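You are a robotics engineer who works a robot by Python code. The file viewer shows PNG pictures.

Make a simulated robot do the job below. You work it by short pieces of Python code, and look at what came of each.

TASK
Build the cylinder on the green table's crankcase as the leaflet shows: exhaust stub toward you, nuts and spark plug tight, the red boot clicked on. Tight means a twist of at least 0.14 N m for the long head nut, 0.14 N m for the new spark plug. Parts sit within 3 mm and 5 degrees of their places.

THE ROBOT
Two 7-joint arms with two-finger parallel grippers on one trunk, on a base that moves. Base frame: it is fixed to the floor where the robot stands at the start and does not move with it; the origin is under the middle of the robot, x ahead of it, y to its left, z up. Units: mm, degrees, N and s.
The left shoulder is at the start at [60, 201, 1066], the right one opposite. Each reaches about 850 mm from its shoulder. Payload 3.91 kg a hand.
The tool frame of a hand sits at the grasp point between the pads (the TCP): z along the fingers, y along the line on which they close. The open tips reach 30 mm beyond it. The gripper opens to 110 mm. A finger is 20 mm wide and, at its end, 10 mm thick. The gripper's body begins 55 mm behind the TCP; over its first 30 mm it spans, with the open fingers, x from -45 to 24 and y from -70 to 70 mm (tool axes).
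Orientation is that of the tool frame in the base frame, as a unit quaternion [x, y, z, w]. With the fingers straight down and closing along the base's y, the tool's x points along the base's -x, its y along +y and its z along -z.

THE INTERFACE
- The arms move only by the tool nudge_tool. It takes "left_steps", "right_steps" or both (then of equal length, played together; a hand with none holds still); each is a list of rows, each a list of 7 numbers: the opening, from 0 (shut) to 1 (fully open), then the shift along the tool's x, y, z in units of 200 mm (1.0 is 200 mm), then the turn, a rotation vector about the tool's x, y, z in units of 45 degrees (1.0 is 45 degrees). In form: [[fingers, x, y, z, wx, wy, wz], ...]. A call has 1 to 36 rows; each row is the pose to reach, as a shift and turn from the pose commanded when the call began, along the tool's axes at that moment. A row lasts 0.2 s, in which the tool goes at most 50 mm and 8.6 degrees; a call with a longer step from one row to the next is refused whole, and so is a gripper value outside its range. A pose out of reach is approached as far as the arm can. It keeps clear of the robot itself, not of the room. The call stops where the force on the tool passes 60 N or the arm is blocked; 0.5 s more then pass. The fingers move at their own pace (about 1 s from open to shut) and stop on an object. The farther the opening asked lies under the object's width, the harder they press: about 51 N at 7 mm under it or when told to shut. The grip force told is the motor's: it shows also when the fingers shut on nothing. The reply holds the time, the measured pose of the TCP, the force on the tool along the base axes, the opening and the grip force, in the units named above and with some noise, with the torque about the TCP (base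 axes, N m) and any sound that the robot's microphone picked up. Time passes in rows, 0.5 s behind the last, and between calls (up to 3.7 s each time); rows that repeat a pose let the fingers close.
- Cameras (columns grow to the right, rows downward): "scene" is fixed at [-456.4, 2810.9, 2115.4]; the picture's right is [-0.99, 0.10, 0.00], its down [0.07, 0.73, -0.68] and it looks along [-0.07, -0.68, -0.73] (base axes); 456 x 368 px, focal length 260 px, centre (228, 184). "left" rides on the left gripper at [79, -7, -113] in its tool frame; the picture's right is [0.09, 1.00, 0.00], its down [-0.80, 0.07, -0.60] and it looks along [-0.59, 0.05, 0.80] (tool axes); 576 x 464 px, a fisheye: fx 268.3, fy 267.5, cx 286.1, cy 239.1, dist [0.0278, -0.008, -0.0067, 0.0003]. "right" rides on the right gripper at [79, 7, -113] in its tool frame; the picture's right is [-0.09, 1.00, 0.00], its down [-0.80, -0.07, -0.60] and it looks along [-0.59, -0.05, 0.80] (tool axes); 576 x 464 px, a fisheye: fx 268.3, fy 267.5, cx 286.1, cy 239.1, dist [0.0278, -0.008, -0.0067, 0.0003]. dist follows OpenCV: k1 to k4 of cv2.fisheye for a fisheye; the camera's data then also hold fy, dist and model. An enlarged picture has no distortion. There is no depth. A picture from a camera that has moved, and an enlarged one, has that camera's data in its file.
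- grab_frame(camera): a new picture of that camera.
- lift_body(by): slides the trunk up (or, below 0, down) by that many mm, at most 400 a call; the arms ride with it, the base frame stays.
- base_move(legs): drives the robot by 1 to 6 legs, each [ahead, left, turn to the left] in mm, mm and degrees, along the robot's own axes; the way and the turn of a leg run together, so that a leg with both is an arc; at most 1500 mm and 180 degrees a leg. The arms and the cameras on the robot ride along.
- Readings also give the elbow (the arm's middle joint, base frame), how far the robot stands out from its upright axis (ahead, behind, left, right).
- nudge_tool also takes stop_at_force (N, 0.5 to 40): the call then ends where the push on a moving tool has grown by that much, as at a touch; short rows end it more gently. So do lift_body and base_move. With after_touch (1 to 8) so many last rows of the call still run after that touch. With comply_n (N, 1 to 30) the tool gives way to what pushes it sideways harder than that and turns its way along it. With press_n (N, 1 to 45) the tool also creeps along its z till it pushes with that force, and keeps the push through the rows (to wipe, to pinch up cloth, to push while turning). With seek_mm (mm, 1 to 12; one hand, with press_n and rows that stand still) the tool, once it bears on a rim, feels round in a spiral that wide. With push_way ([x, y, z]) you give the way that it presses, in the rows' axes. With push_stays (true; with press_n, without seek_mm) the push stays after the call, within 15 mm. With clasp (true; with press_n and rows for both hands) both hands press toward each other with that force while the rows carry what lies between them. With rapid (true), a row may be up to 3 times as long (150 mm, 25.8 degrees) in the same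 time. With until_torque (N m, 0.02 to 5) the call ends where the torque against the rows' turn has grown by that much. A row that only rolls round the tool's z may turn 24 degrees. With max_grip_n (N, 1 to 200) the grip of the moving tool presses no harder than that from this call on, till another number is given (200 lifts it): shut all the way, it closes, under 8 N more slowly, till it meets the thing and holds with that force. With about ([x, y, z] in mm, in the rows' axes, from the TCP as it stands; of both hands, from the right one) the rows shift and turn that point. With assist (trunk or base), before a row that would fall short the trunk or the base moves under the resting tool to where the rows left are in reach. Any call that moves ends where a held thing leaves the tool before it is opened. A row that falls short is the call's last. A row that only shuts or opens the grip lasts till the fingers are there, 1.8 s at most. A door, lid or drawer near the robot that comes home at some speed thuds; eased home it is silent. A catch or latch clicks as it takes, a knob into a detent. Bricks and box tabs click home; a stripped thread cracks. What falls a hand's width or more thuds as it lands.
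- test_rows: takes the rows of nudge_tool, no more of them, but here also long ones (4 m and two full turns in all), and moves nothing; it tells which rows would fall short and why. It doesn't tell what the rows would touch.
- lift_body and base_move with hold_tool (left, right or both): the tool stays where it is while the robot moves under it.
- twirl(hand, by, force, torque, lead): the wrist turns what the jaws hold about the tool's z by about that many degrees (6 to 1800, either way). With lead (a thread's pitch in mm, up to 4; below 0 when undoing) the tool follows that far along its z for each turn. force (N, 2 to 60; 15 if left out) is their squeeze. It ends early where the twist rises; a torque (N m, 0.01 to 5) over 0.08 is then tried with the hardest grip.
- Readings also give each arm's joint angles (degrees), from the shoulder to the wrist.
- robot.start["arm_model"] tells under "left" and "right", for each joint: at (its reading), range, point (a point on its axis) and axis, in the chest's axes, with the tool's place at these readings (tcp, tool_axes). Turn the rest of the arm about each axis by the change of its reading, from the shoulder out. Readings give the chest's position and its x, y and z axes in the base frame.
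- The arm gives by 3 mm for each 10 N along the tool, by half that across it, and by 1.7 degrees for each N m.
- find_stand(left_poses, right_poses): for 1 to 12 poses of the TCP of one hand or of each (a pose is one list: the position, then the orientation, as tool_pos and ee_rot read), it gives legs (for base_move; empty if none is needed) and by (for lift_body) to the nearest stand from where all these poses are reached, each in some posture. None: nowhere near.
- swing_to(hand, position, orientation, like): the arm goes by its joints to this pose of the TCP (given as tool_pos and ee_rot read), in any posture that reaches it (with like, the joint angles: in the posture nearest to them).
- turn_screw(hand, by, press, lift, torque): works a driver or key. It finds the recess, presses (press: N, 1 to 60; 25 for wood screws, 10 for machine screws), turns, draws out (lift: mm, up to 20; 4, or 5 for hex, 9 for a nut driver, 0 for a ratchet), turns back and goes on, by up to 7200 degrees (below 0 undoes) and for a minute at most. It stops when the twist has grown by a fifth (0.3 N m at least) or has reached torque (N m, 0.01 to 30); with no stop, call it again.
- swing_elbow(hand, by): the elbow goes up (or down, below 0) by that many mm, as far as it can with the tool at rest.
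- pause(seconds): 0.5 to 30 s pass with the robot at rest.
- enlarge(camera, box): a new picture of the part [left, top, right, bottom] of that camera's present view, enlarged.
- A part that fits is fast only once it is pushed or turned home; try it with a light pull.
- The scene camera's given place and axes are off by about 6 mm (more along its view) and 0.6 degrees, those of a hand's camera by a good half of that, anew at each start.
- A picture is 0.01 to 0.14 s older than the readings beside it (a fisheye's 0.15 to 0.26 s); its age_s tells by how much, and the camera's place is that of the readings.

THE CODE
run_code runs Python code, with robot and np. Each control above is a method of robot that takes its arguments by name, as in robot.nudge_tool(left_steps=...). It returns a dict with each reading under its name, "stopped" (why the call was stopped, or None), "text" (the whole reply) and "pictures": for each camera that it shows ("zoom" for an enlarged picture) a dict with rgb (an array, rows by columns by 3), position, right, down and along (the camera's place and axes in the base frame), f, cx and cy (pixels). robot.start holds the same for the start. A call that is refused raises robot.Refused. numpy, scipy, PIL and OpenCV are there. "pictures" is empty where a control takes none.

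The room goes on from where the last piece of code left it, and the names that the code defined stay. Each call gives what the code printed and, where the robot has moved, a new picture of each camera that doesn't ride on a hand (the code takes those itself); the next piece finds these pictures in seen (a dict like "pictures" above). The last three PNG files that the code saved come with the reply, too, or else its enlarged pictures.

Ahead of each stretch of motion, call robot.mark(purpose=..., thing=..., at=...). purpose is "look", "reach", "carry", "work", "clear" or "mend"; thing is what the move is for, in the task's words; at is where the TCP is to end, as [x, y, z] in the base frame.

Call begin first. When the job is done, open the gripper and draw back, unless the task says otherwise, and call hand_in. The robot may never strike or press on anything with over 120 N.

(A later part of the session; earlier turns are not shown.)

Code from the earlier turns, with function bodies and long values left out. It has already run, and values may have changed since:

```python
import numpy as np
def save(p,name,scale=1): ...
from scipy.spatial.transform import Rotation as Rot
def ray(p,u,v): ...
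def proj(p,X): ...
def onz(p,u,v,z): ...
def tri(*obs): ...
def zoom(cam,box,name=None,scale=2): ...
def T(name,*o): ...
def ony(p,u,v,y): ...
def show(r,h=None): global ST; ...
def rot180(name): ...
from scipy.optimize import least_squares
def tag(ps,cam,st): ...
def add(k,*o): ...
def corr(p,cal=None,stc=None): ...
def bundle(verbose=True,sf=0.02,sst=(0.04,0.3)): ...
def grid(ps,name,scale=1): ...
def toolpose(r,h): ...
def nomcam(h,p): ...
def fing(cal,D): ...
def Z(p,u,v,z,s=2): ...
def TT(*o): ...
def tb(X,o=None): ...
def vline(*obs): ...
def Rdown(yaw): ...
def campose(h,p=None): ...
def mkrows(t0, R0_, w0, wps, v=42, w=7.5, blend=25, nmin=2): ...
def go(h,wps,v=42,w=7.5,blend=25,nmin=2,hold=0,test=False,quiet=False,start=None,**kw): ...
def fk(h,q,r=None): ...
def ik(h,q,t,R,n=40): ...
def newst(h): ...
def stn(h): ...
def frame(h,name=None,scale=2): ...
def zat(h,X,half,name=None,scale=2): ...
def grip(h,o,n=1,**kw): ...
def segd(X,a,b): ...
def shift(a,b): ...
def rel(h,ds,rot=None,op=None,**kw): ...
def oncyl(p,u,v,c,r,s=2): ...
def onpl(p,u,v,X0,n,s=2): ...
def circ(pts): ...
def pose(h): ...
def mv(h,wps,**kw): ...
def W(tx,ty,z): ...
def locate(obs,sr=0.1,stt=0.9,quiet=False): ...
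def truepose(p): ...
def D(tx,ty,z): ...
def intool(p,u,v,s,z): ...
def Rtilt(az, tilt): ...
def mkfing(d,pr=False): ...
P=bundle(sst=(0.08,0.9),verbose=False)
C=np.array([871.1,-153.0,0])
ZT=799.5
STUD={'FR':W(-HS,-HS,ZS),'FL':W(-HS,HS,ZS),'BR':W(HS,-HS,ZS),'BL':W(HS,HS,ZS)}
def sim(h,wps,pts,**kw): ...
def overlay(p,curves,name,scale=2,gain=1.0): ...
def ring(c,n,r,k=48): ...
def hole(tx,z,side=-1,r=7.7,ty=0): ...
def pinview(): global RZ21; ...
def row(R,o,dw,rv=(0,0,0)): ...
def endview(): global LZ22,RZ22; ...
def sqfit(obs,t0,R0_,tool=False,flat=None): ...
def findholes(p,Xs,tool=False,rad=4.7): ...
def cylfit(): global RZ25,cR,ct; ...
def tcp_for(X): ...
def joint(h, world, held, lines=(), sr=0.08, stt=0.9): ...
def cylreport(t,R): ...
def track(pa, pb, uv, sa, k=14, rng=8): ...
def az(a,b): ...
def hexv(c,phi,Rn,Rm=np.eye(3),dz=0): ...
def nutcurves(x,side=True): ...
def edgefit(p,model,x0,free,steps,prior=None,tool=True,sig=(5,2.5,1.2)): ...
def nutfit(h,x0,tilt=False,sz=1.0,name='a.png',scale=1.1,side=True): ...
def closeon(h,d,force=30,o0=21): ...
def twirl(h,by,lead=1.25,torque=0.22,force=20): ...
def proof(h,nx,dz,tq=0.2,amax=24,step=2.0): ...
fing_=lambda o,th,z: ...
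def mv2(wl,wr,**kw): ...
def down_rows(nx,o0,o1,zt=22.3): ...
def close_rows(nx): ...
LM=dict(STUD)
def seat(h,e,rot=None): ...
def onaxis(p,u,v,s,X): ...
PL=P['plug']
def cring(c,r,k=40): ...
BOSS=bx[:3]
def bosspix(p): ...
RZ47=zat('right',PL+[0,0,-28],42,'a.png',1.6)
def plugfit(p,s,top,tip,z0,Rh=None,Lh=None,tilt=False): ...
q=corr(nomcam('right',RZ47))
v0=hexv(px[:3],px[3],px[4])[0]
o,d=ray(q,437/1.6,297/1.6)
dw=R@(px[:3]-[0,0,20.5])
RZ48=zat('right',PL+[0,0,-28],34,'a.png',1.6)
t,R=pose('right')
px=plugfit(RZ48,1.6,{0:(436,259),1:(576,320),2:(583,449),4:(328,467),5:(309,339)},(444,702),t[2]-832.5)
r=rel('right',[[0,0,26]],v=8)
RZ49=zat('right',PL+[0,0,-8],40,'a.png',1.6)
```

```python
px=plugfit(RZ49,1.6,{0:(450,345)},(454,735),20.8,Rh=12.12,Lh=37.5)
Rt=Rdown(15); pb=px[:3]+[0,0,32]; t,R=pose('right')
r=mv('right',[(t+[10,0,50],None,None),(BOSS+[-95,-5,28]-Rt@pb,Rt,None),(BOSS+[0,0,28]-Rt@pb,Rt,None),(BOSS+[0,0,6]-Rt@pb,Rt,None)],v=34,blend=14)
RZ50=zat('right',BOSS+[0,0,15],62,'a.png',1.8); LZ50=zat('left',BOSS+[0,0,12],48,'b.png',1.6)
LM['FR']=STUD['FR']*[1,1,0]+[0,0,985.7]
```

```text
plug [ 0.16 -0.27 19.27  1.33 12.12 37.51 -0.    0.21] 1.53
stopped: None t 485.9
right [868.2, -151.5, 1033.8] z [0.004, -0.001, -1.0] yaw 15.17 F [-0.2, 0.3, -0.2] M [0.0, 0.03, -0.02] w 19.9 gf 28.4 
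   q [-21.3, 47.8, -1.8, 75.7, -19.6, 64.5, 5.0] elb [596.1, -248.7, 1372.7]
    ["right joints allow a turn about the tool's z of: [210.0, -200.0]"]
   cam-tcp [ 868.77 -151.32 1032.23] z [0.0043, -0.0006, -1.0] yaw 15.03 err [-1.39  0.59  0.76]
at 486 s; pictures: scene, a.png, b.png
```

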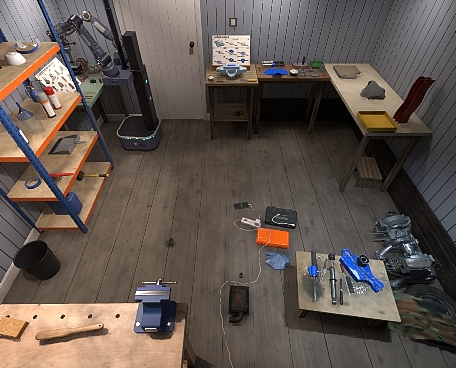

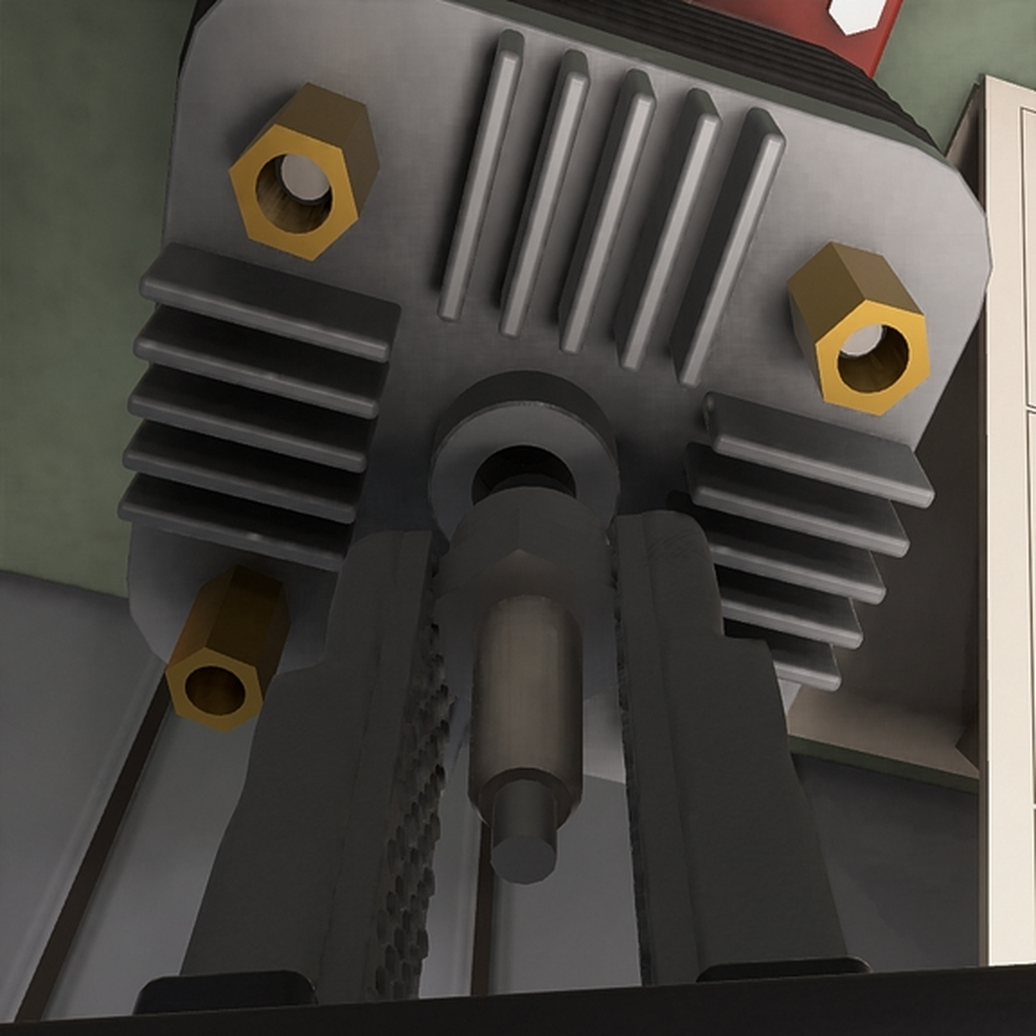

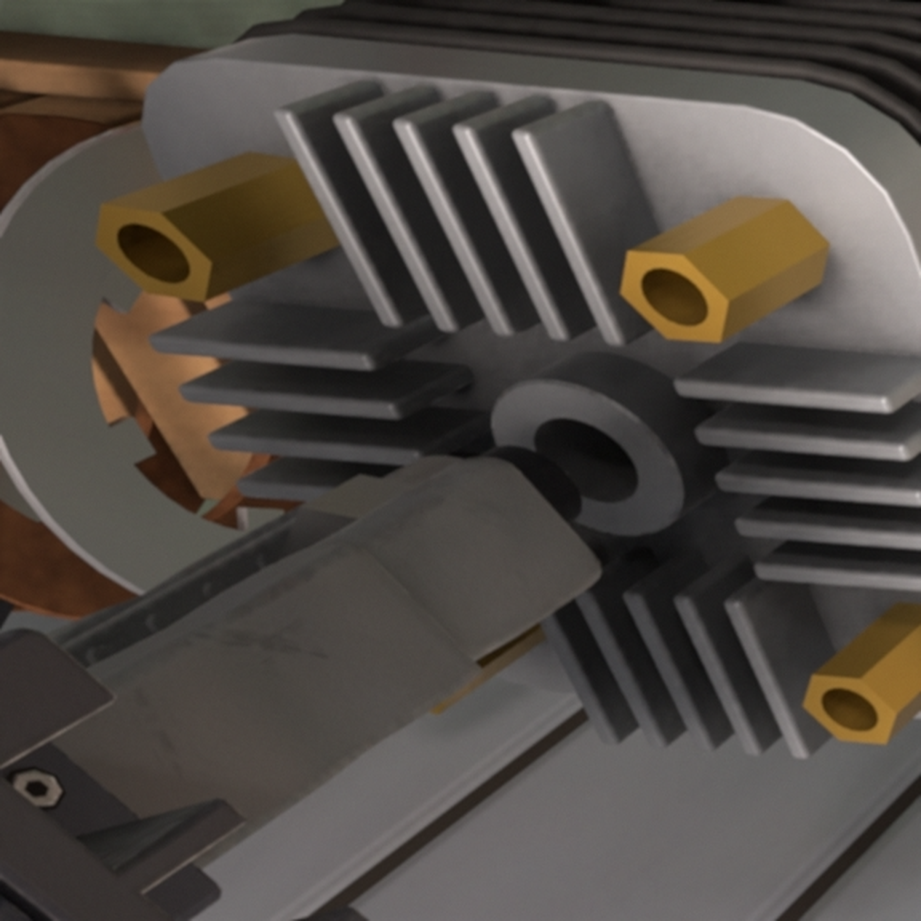

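```python
s=1.8
t,R=locate([(RZ50,294,194,s,LM['FR']),(RZ50,873,359,s,LM['FL']),(RZ50,215,691,s,LM['BR'])],stt=1.2)
locate([(LZ50,154,253,1.6,LM['FR']),(LZ50,674,297,1.6,LM['FL']),(LZ50,850,710,1.6,LM['BL'])],stt=1.2)
print('boss by left',tb(Z(LZ50,*bosspix(LZ50),974.2,1)),'by right',circ([Z(RZ50,u,v,974.2,s) for u,v in [(526,402),(430,487),(620,490),(457,428),(592,429)]]),BOSS)
obs=[(LZ50,u,v,1.6) for u,v in [(500,448),(540,459),(570,484),(581,508)]]+[(RZ50,u,v,s) for u,v in [(527,474),(492,487),(562,488)]]
for r_ in (6.3,6.6,6.9):
    o=least_squares(lambda x:[np.linalg.norm(Z(p,u,v,x[2],s_)[:2]-x[:2])-r_ for p,u,v,s_ in obs],BOSS+[0,0,8]); print(r_,tb(o.x)-tb(BOSS),o.fun,'in tool',R.T@(o.x-t))
print('tip ray',intool(RZ50,524,860,s,-17.5),'model',tb(t+R@pb)-tb(BOSS))
```

```text
locate R70 [ 0.01  0.   -0.    0.47  0.2   0.08] res [-0.1  0.1  0.1  0.1  0.  -0.2]
locate L80 [-0.04  0.03  0.01  0.22  0.5  -0.  ] res [-0.5  0.2  0.5  0.3  0.  -0.6]
boss by left [ -0.91   0.99 974.2 ] by right (array([ 869.86, -152.23]), np.float64(13.234079385776662), array([ 0.06, -0.  ,  0.03, -0.02, -0.06])) [ 870.07 -152.21  974.2 ]
6.3 [-1.36 -0.09 10.83] [-0.26 -0.69 -0.14  0.74  0.56  0.32  0.53] in tool [ 0.98 -0.82 47.28]
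6.6 [-1.26 -0.06 11.19] [-0.34 -0.55 -0.1   0.55  0.54  0.23  0.43] in tool [ 0.87 -0.82 46.92]
6.9 [-1.15 -0.02 11.55] [-0.41 -0.42 -0.06  0.38  0.52  0.15  0.33] in tool [ 0.76 -0.82 46.55]
tip ray [ -0.76  -0.31 -17.5 ] model [-0.77  0.71  6.84]
at 486 s; pictures: none, as the robot has not moved
```

```python
t0=pose('right')[0]
r=rel('right',[D(0.8,-0.35,-1.5),D(0.8,-0.35,-22)],v=1.8,blend=0.4,stop_at_force=4)
print(pose('right')[0]-t0)
RZ51=zat('right',BOSS+[0,0,15],62); LZ51=zat('left',BOSS+[0,0,12],48); grid([RZ51,LZ51],'a.png',1.5); SZ7=zat('scene',BOSS+[0,0,15],75,'b.png',1.8)
```

```text
stopped: stopped in row 13 (right hand): the force on the tool changed by as much as was asked; the commanded pose now lies on the row's line, as far along as the tool got t 489.0
right [871.5, -152.4, 1015.3] z [0.004, -0.001, -1.0] yaw 15.06 F [0.7, -1.0, -0.3] M [-0.04, 0.0, -0.02] w 19.9 gf 27.9 
   q [-20.8, 49.4, -2.0, 76.1, -19.8, 62.4, 5.1] elb [606.1, -248.3, 1366.1]
    ["right joints allow a turn about the tool's z of: [210.0, -200.0]", "stopped in row 13 (right hand): the force on the tool changed by as much as was asked; the commanded pose now lies on the row's line, as far along as the tool got"]
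   cam-tcp [ 870.8  -153.41 1016.46] z [0.0036, -0.002, -1.0] yaw 15.01 err [ 1.27 -1.66  6.23]
[  2.67  -1.49 -17.14]
at 489 s; pictures: scene, a.png, b.png
```

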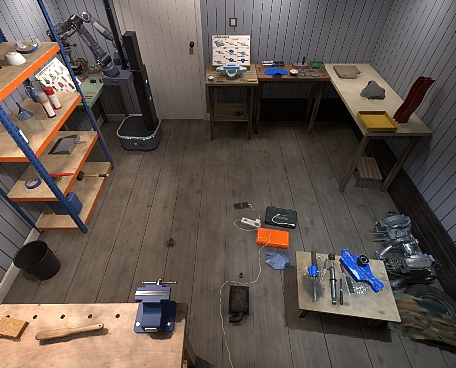

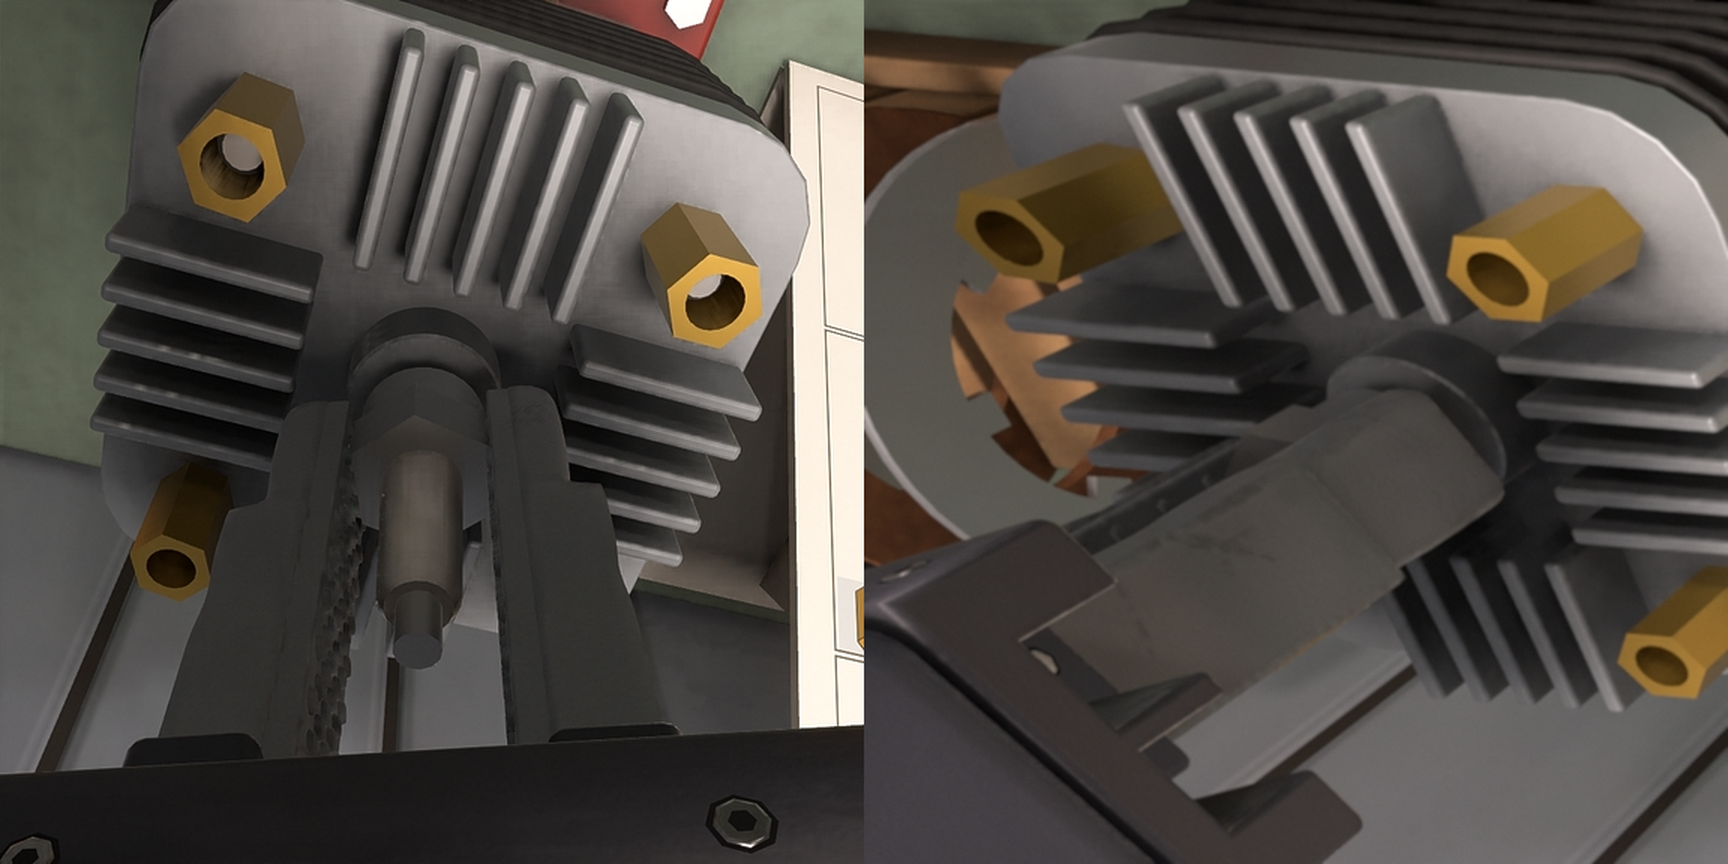

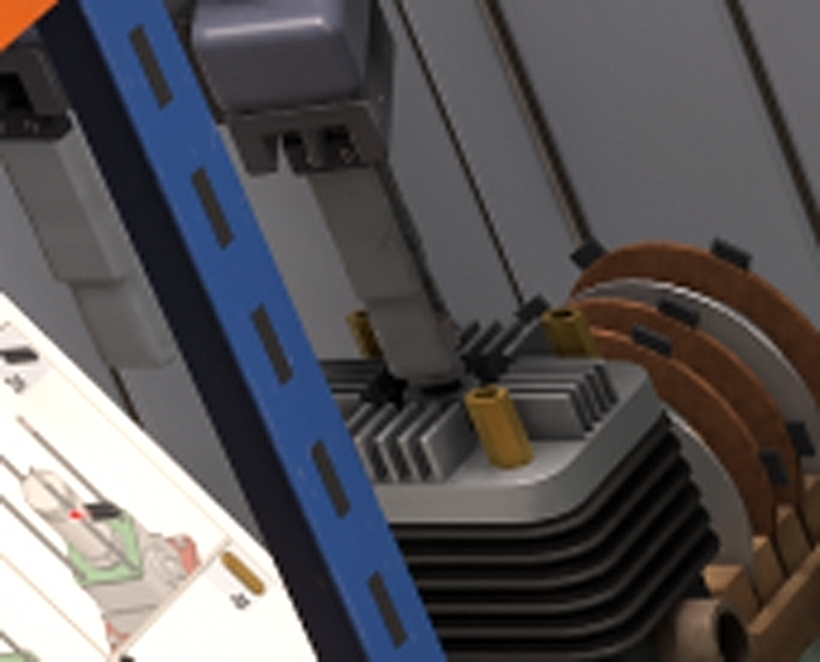

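```python
robot.mark(purpose='work',thing='new spark plug',at=[870,-152,1012])
r=twirl('right',1800,torque=0.24)
RZ52=zat('right',BOSS+[0,0,15],62,'a.png',1.8); LZ52=zat('left',BOSS+[0,0,12],48); SZ7=zat('scene',BOSS+[0,0,15],75); grid([LZ52,SZ7],'b.png',1.4)
```

```text
stopped: the twist at the wrist rose to the torque asked for t 549.7
right [869.7, -152.5, 1012.5] z [-0.002, -0.004, -1.0] yaw -107.73 F [-0.2, -0.5, -0.2] M [0.02, 0.01, 0.02] w 32.4 gf 0.1 
   q [-38.9, 54.7, -34.3, 76.0, 9.2, 60.8, 109.3] elb [596.4, -158.2, 1370.1]
    ['fingers rolled: 1413.0', 'strokes: 10', 'stopped: the twist at the wrist rose to the torque asked for']
at 550 s; pictures: scene, a.png, b.png
```

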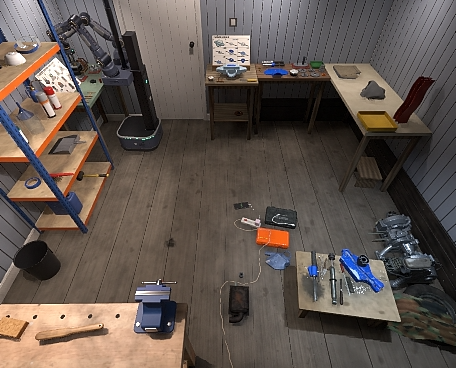

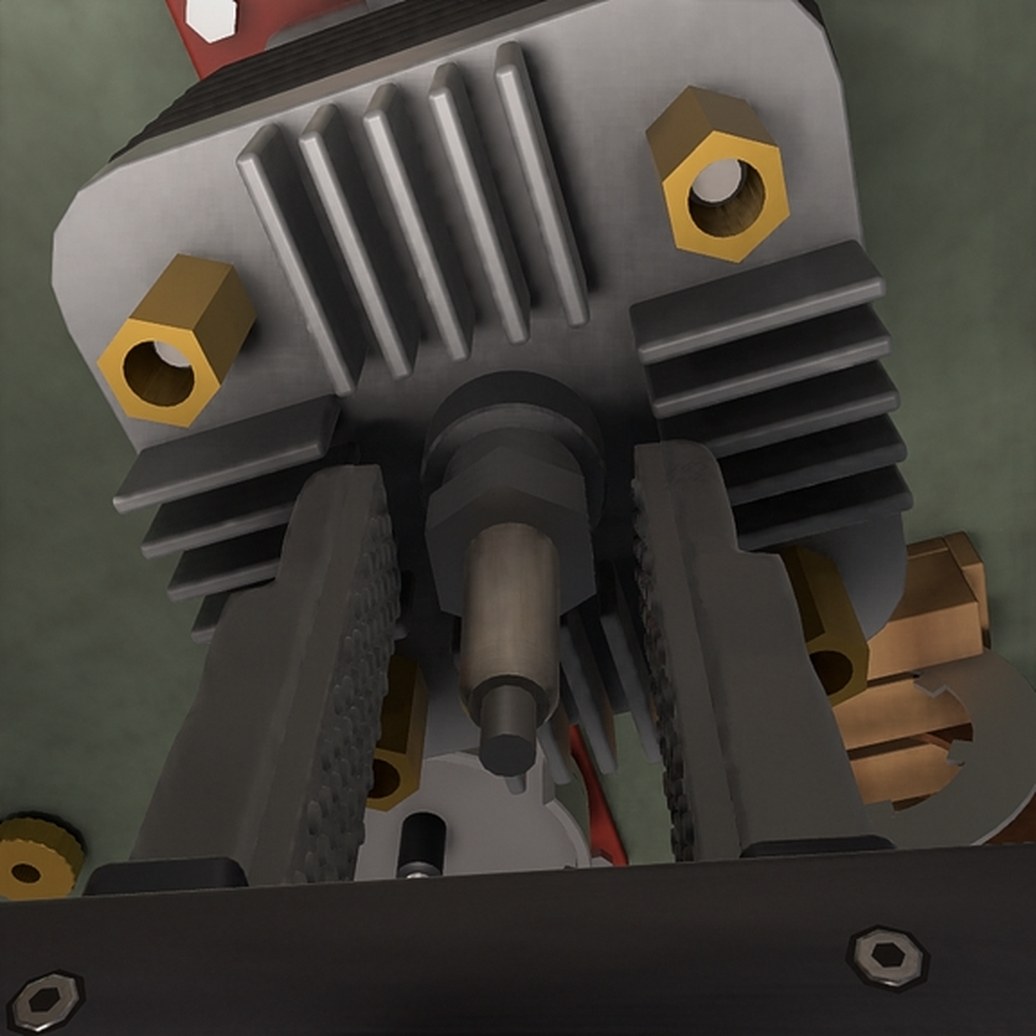

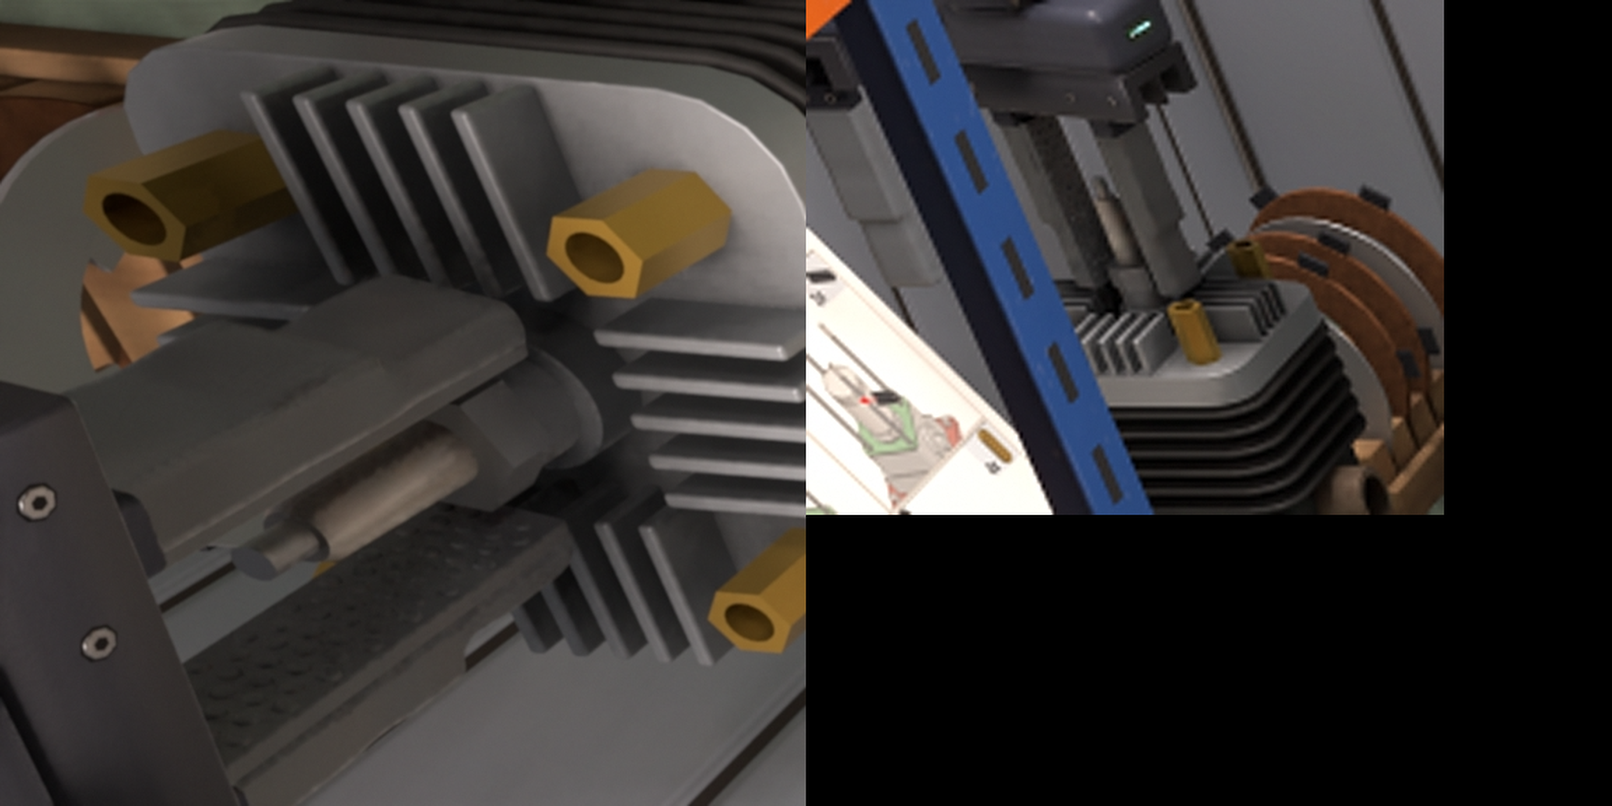

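```python
s=1.8
locate([(RZ52,158,374,s,LM['FL']),(RZ52,726,198,s,LM['BL'])],stt=1.2); locate([(LZ52,134,220,1.4,LM['FR']),(LZ52,595,258,1.4,LM['FL']),(LZ52,750,622,1.4,LM['BL'])],stt=1.2)
TIP,res=TT((RZ52,508,755,s),(LZ52,254,563,1.4)); print(tb(TIP),res,tb(BOSS),'tip over boss',TIP[2]-974.2,'tip over block',870.9-815)
t,R=pose('right'); BT=P['boot']
robot.mark(purpose='reach',thing='red boot',at=list(map(float,(BT+[0,0,1]).round())))
wp=[(t+[0,0,72],None,33),(t+[-110,45,72],Rdown(-60),38),(BT+[8,0,110],Rdown(5),40),(BT+[0,0,42],Rdown(10),40)]
mv('right',wp,v=38,blend=14,test=True)
r=mv('right',wp,v=38,blend=14)
RZ53=zat('right',BT+[0,0,-20],36,'a.png',1.6); LZ53=zat('left',BOSS+[0,0,20],48,'b.png',1.4)
```

```text
locate R72 [ 0.01 -0.03  0.03  1.65  0.25 -0.79] res [ 0.2  0.1 -0.  -0.2]
locate L82 [ 0.01  0.   -0.01 -0.1   0.6   0.47] res [-0.1 -0.3 -0.   0.2  0.2  0.1]
[  -1.03    0.3  1029.5 ] [0.0, 0.0] [ -1.1    0.69 974.2 ] tip over boss 55.299999999999955 tip over block 55.89999999999998
21 every row is in reach
stopped: None t 554.3
right [618.0, -43.0, 883.3] z [-0.002, -0.002, -1.0] yaw 9.98 F [0.1, 0.8, 0.8] M [-0.01, 0.02, -0.02] w 38.2 gf 0.0 
   q [-50.6, 53.9, -10.6, 124.1, -20.7, 17.4, 44.2] elb [559.7, -118.6, 1388.9]
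    ["right joints allow a turn about the tool's z of: [210.0, -260.0]"]
   cam-tcp [617.55 -42.61 883.24] z [-0.0005, -0.0029, -1.0] yaw 9.99 err [-1.12 -1.09 -2.41]
at 554 s; pictures: scene, a.png, b.png
```

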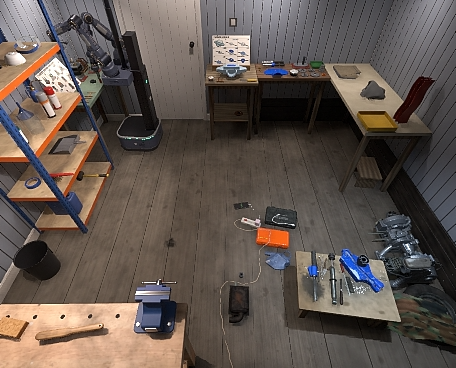

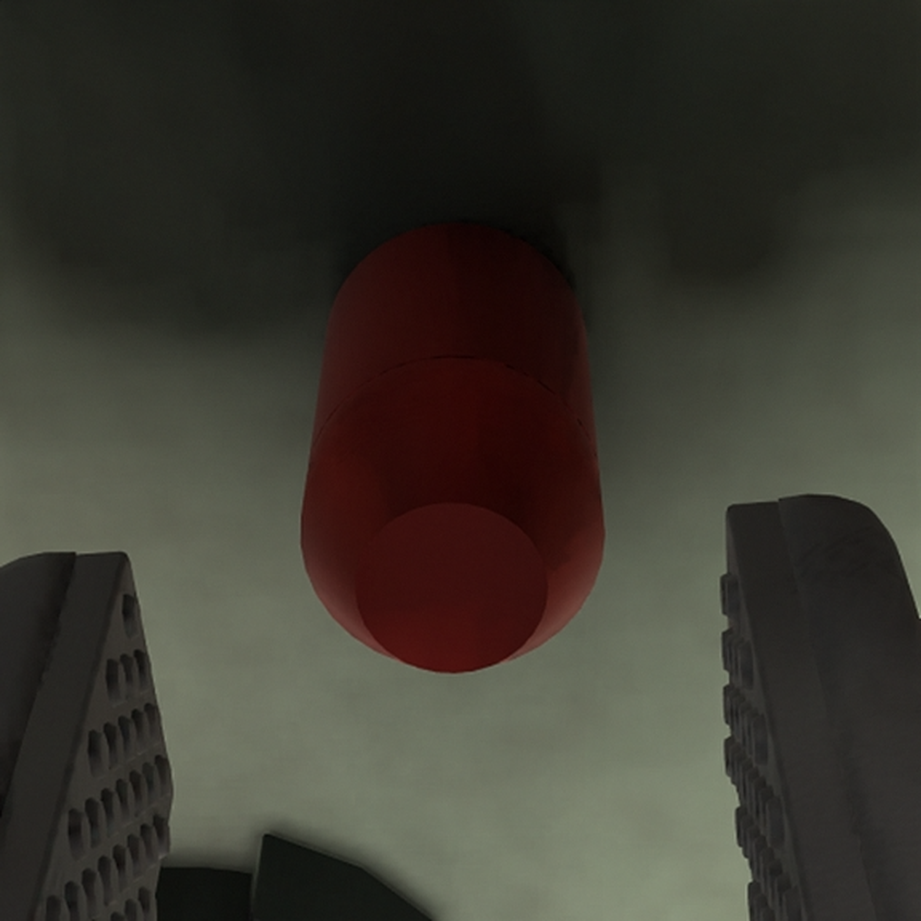

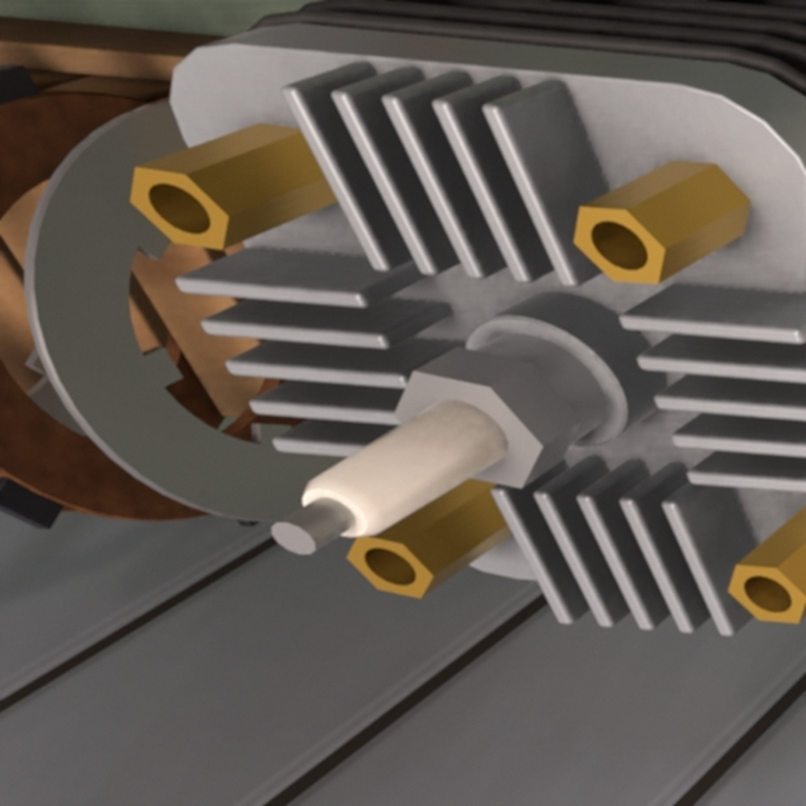

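```python
t,R=pose('right'); s=1.6; zt=t[2]-843.6; zb=t[2]-ZT
c1,r1,e1=circ([intool(RZ53,u,v,s,zt) for u,v in [(358,590),(547,588),(452,503),(452,673)]]); c2,r2,e2=circ([intool(RZ53,u,v,s,zb) for u,v in [(455,222),(334,300),(578,300),(385,245),(530,246)]])
print(zt,c1,r1,zb,c2,r2,e2)
dw=R@np.r_[(c1*0.7+c2*0.3),zt-1.0]
r=rel('right',[dw*[1,1,0.25],dw],op=32,v=16,blend=5)
t,R=pose('right'); RZ54=zat('right',BT+[0,0,-20],36)
def bootmodel(x):
    Rm=Rot.from_rotvec(np.radians([0,x[3],0])).as_matrix(); a=np.radians(np.linspace(-65,65,20))
    return [x[:3]+(cring([0,0,0],r1))@Rm.T,x[:3]+np.c_[x[4]*np.cos(a),x[4]*np.sin(a),0*a+44.1]@Rm.T]
bt,sc=edgefit(RZ54,bootmodel,[0,0,t[2]-843.6,0,r2],[0,1,4],[1,1,.3]); print(bt)
overlay(nomcam('right',RZ54),bootmodel(bt),'a.png',1.2,1.8);
```

```text
39.67196987922432 [-0.4   0.74] 6.880352448448127 83.77196987922434 [-0.99  0.8 ] 11.568520526307136 [ 0.14  0.05  0.01 -0.13 -0.07]
stopped: None t 555.7
right [619.2, -40.6, 845.7] z [-0.002, -0.004, -1.0] yaw 9.98 F [-0.3, 0.5, -0.3] M [-0.03, 0.0, 0.01] w 32.1 gf 0.1 
   q [-50.4, 61.5, -12.0, 122.3, -20.9, 11.5, 44.7] elb [581.7, -90.3, 1359.3]
    ["right joints allow a turn about the tool's z of: [0.0, -260.0]"]
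   cam-tcp [619.28 -41.49 845.39] z [-0.0012, -0.0034, -1.0] yaw 9.90 err [1.33 0.38 0.82]
[ 0.91 -0.15  1.94  0.   11.09]
at 556 s; pictures: scene, a.png
```

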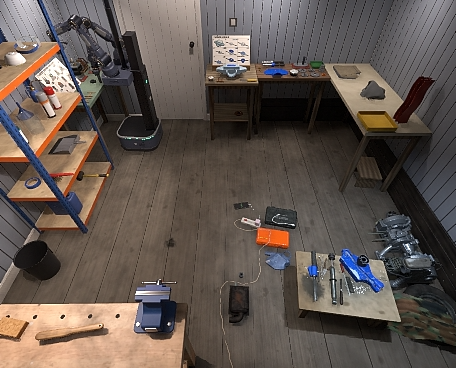

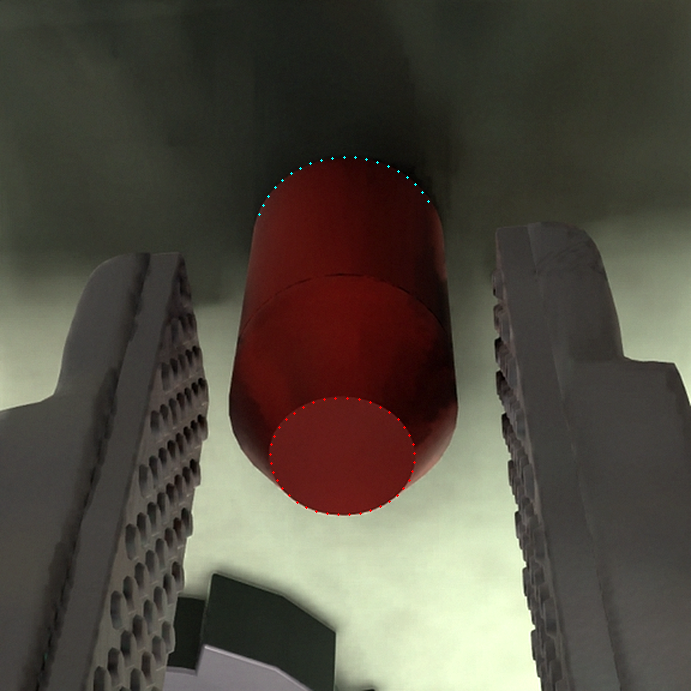

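```python
r=closeon('right',[0.4,0,0.3],force=45,o0=32)
assert 20<r['right_grip_width']<24
t,R=pose('right'); RZ54=zat('right',BT+[0,0,-20],36); bt,sc=edgefit(RZ54,bootmodel,[0,0,1.6,0,11.15],[0,1,3],[1,1,1]); print(bt)
bb=bt[:3]+[0,0,44.1]; Rt=Rdown(10); TP=np.r_[(TIP[:2]+BOSS[:2])/2,1029.5]
robot.mark(purpose='carry',thing='red boot',at=[870,-152,1040])
r=mv('right',[(t+[5,0,70],None,None),(TP+[-90,35,22]-Rt@bb,Rt,None),(TP+[0,0,22]-Rt@bb,Rt,None),(TP+[0,0,5]-Rt@bb,Rt,None)],v=36,blend=14)
RZ55=zat('right',TP+[0,0,-15],62,'a.png',1.8); LZ55=zat('left',TP+[0,0,-10],58,'b.png',1.6)
```

```text
stopped: None t 557.1
right [618.9, -41.0, 845.9] z [0.0, 0.0, -1.0] yaw 9.98 F [0.6, -0.9, 0.3] M [-0.03, 0.0, -0.02] w 21.9 gf 45.3 
   q [-50.4, 61.4, -12.1, 122.5, -20.9, 11.1, 44.7] elb [582.0, -92.5, 1358.0]
    ["right joints allow a turn about the tool's z of: [0.0, -260.0]"]
[ 0.11 -0.18  1.6   0.28 11.15]
stopped: None t 560.5
right [870.9, -152.5, 1079.3] z [0.0, 0.0, -1.0] yaw 9.98 F [0.5, 0.3, -0.7] M [-0.01, -0.01, 0.0] w 21.9 gf 45.0 
   q [-25.4, 45.3, -6.4, 71.4, -15.1, 71.1, 6.9] elb [584.7, -238.1, 1386.8]
    ["right joints allow a turn about the tool's z of: [200.0, -200.0]"]
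   cam-tcp [ 870.77 -152.13 1080.13] z [-0.0022, 0.0007, -1.0] yaw 9.90 err [ 0.61  0.08 -0.07]
at 560 s; pictures: scene, a.png, b.png
```

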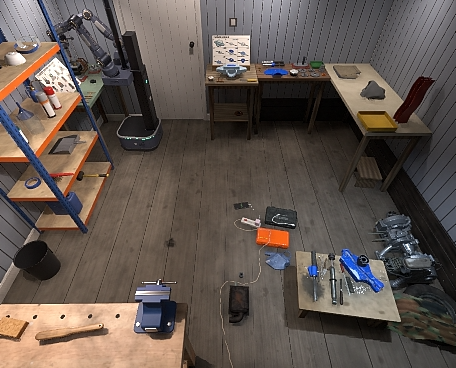

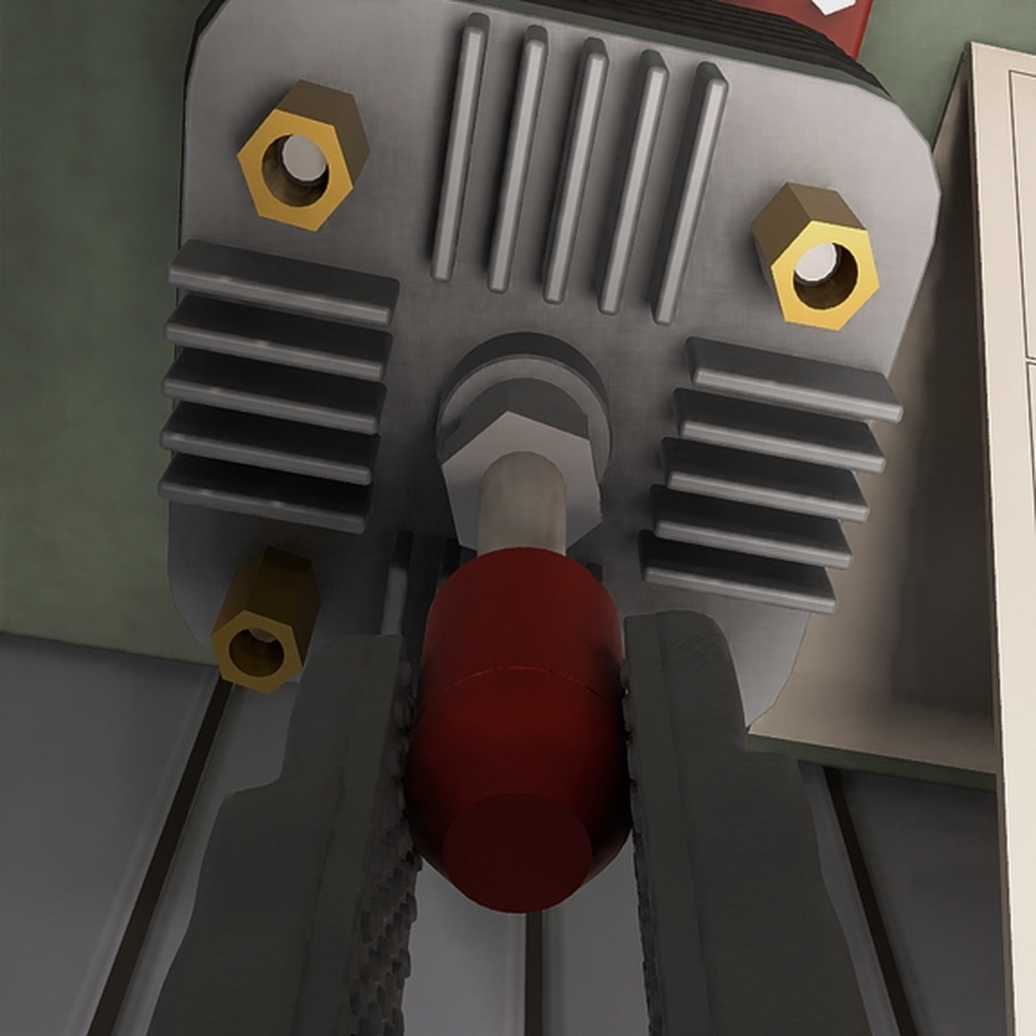

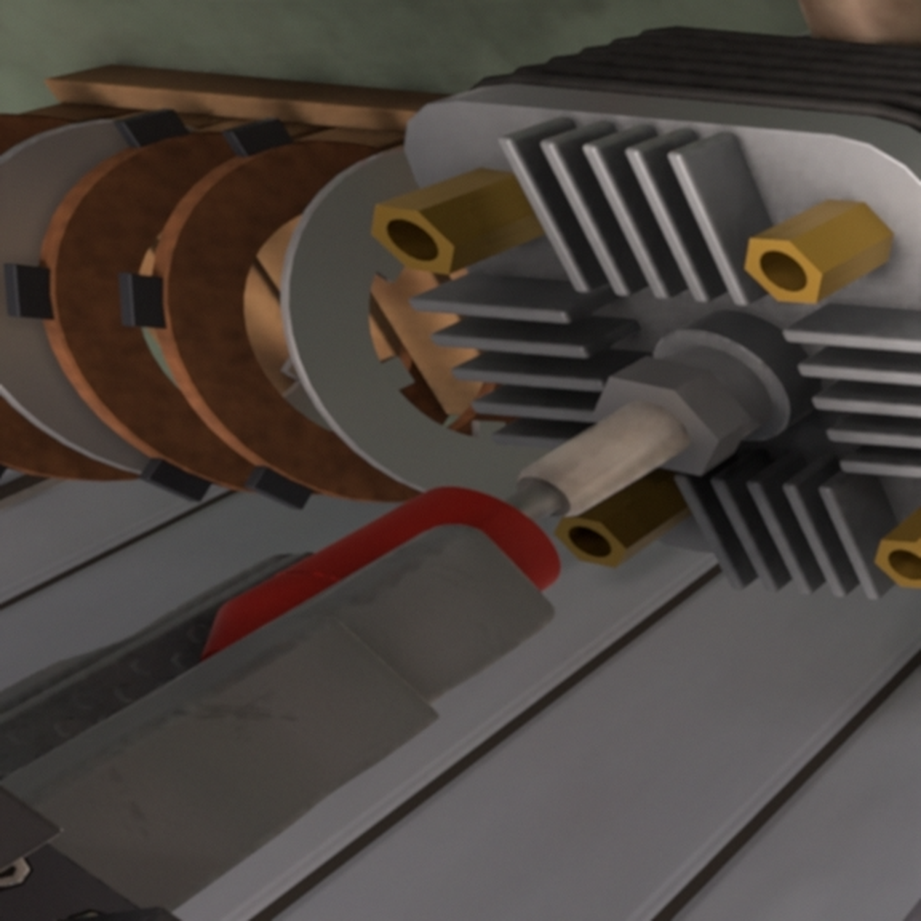

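```python
s=1.8
t,R=locate([(RZ55,295,170,s,LM['FR']),(RZ55,826,276,s,LM['FL']),(RZ55,257,652,s,LM['BR'])],stt=1.2)
locate([(LZ55,413,240,1.6,LM['FR']),(LZ55,783,270,1.6,LM['FL']),(LZ55,591,541,1.6,LM['BR'])],stt=1.2)
e=tb(t+R@bb)-tb(TP); print(e)
obs=[(LZ55,u,v,1.6) for u,v in [(447,487),(500,500),(540,528),(559,565),(548,586)]]+[(RZ55,u,v,s) for u,v in [(523,547),(460,568),(590,572)]]
o=least_squares(lambda x:[np.linalg.norm(Z(p,u,v,x[2],s_)[:2]-x[:2])-11.3 for p,u,v,s_ in obs],TP+[0,0,5]); e2=tb(o.x)-tb(TP); print(e2,o.fun)
e=(e+e2)/2
assert np.hypot(*e[:2])<2.5
robot.mark(purpose='work',thing='red boot',at=[870,-152,1040])
r=rel('right',[D(-e[0]*.8,-e[1]*.8,-3),D(-e[0]*.8,-e[1]*.8,-44)],v=2.6,blend=0.5,stop_at_force=6)
t,R=pose('right'); print('boot bottom',tb(t+R@bb))
RZ56=zat('right',TP+[0,0,-15],50); LZ56=zat('left',TP+[0,0,-15],50); grid([RZ56,LZ56],'a.png',1.3)
```

```text
locate R76 [-0.01 -0.02  0.02  0.73  0.25 -0.55] res [ 0.4  0.2 -0.2 -0.3 -0.2  0.1]
locate L86 [-0.01 -0.01 -0.05  0.3   0.58  0.25] res [-0.3 -0.2  0.5  0.4 -0.2 -0.2]
[1.26 0.5  4.42]
[0.8  0.6  6.46] [-0.4  -0.21  0.03  0.08  0.46  0.5   0.4   0.29]
stopped: stopped in row 16 (right hand): the force on the tool changed by as much as was asked; the commanded pose now lies on the row's line, as far along as the tool got t 564.2
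right [870.7, -150.8, 1047.1] z [0.003, -0.006, -1.0] yaw 9.98 F [2.0, -3.9, -0.3] M [-0.03, 0.07, 0.04] w 21.9 gf 44.8 
   q [-24.7, 47.3, -6.7, 74.2, -15.6, 66.3, 7.6] elb [592.3, -237.0, 1374.9]
    ["right joints allow a turn about the tool's z of: [210.0, -200.0]", 'heard: snap', "stopped in row 16 (right hand): the force on the tool changed by as much as was asked; the commanded pose now lies on the row's line, as far along as the tool got"]
   cam-tcp [ 870.27 -152.33 1046.3 ] z [0.0005, -0.0061, -1.0] yaw 9.88 err [ 0.36  0.16 10.17]
boot bottom [  -0.72    0.9  1001.  ]
at 564 s; pictures: scene, a.png
```

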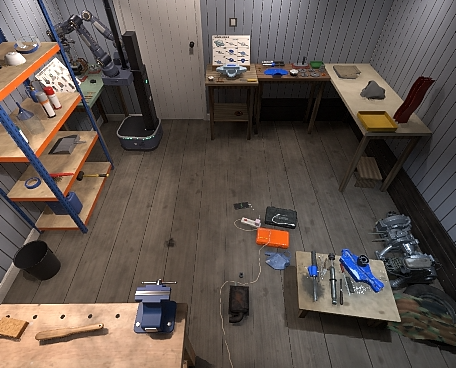

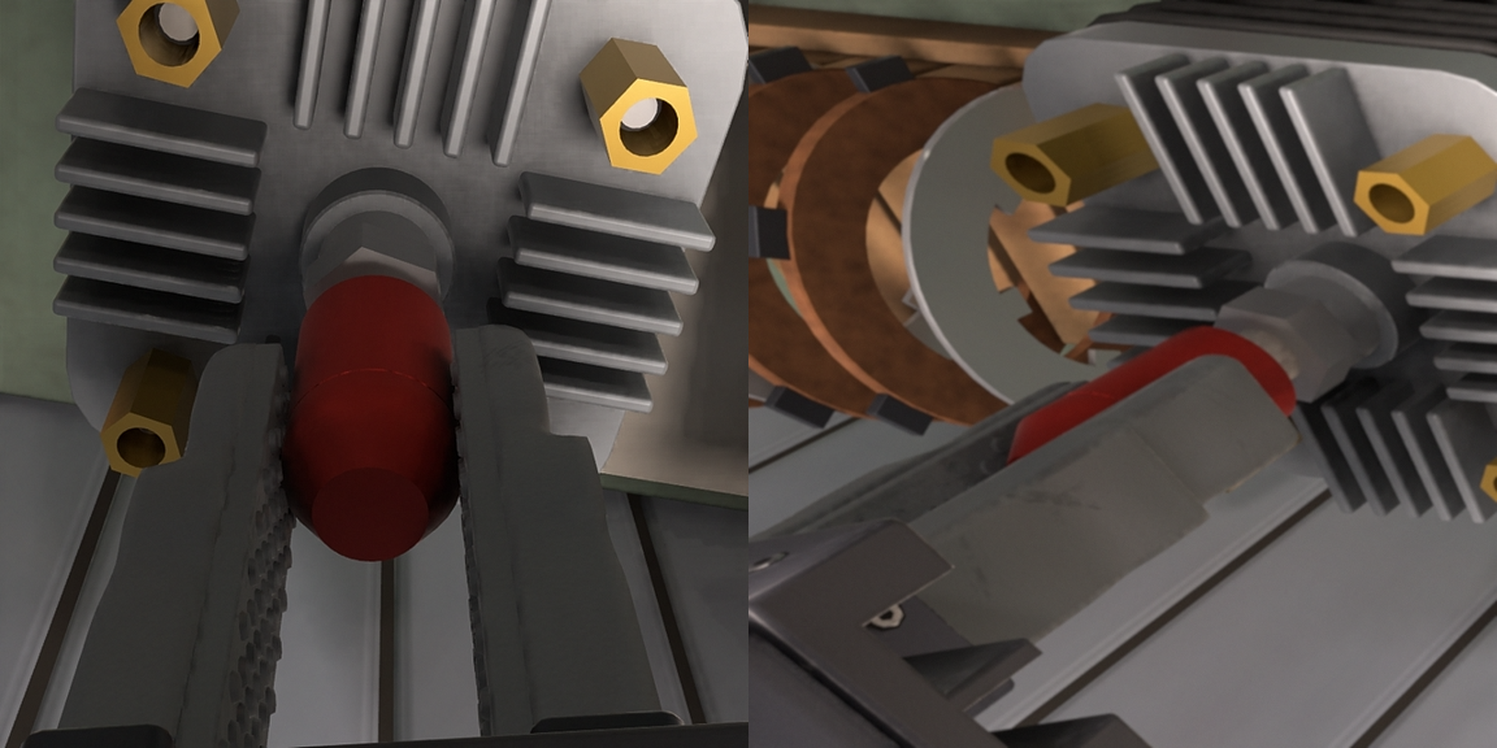

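```python
z0=pose('right')[0][2]
r=rel('right',[[0.2,-0.4,-4]],v=0.9,stop_at_force=10); z1=pose('right')[0][2]
r=rel('right',[[0,0,1.6]],v=0.5,stop_at_force=3,hold=2); z2=pose('right')[0][2]
print(z0,z1,z2,[(k,v) for k,v in r.items() if 'mean' in k])
LZ57=zat('left',TP+[0,0,-15],50); grid([LZ56,LZ57],'a.png',1.3)
```

```text
stopped: None t 565.7
right [870.6, -150.9, 1047.1] z [0.004, -0.002, -1.0] yaw 10.44 F [1.4, -2.9, 6.3] M [-0.21, 0.05, -0.03] w 21.9 gf 44.4 
   q [-24.6, 47.3, -6.6, 74.2, -15.6, 66.2, 7.1] elb [592.3, -237.0, 1374.9]
    ["right joints allow a turn about the tool's z of: [210.0, -200.0]"]
   cam-tcp [ 870.56 -152.19 1047.34] z [0.0044, -0.0021, -1.0] yaw 10.30 err [0.09 0.54 5.04]
stopped: None t 567.5
right [870.7, -150.9, 1047.1] z [0.004, -0.002, -1.0] yaw 10.44 F [1.5, -2.4, 4.5] M [-0.21, 0.0, -0.03] w 21.9 gf 44.4 
   q [-24.6, 47.3, -6.6, 74.2, -15.6, 66.2, 7.0] elb [594.3, -236.9, 1378.6]
    ["right joints allow a turn about the tool's z of: [210.0, -200.0]"]
   cam-tcp [ 870.59 -152.2  1047.26] z [0.0048, -0.0023, -1.0] yaw 10.38 err [ 0.03 -0.   -1.67]
1046.7003668458724 1047.2180124367408 1047.1811221102475 [('left_mean force', [-0.38, -0.22, 0.09]), ('right_mean force', [1.51, -2.76, 4.1])]
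at 568 s; pictures: scene, a.png
```

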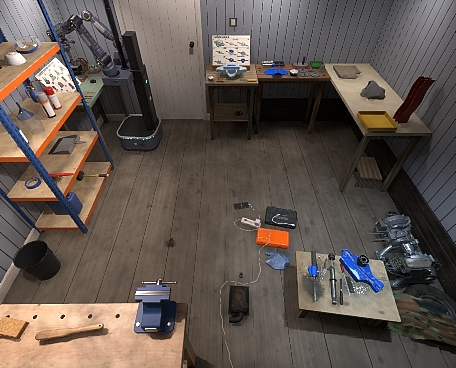

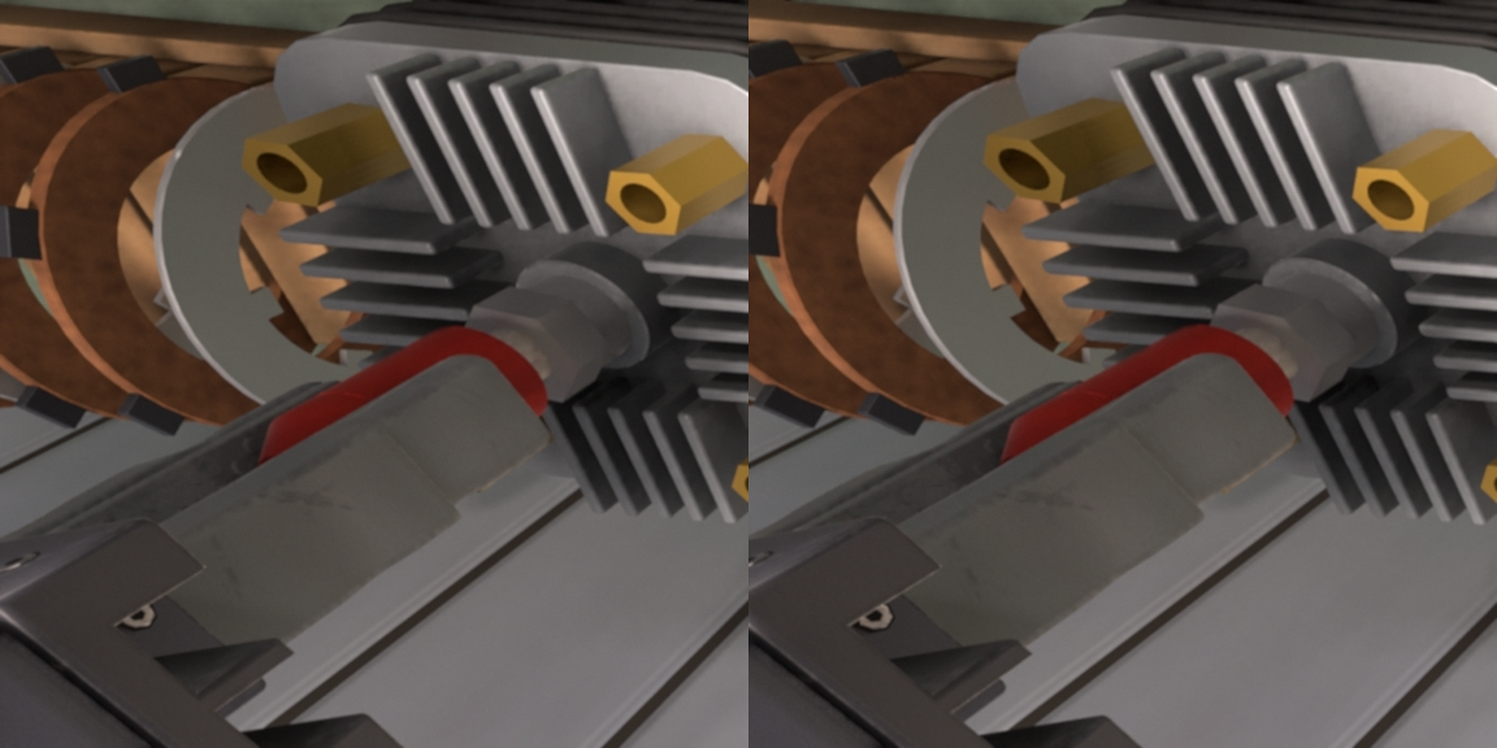

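```python
r=rel('right',[[0,0,4.8]],v=1.2,hold=2); print(pose('right')[0][2],[(k,v) for k,v in r.items() if 'mean' in k])
LZ58=zat('left',TP+[0,0,-15],50); grid([LZ57,LZ58],'a.png',1.1)
```

```text
stopped: None t 569.2
right [870.7, -150.9, 1047.1] z [0.004, -0.002, -1.0] yaw 10.44 F [3.0, -4.1, -6.1] M [-0.15, -0.08, 0.03] w 21.9 gf 44.8 
   q [-24.6, 47.1, -6.6, 74.4, -15.6, 66.1, 7.1] elb [591.7, -237.1, 1378.9]
    ["right joints allow a turn about the tool's z of: [210.0, -200.0]"]
   cam-tcp [ 870.55 -152.23 1047.34] z [0.0044, -0.0018, -1.0] yaw 10.39 err [-0.04 -0.03 -4.72]
1047.2192534989986 [('left_mean force', [0.12, -0.24, 0.05]), ('right_mean force', [2.99, -2.37, -6.6])]
at 569 s; pictures: scene, a.png
```

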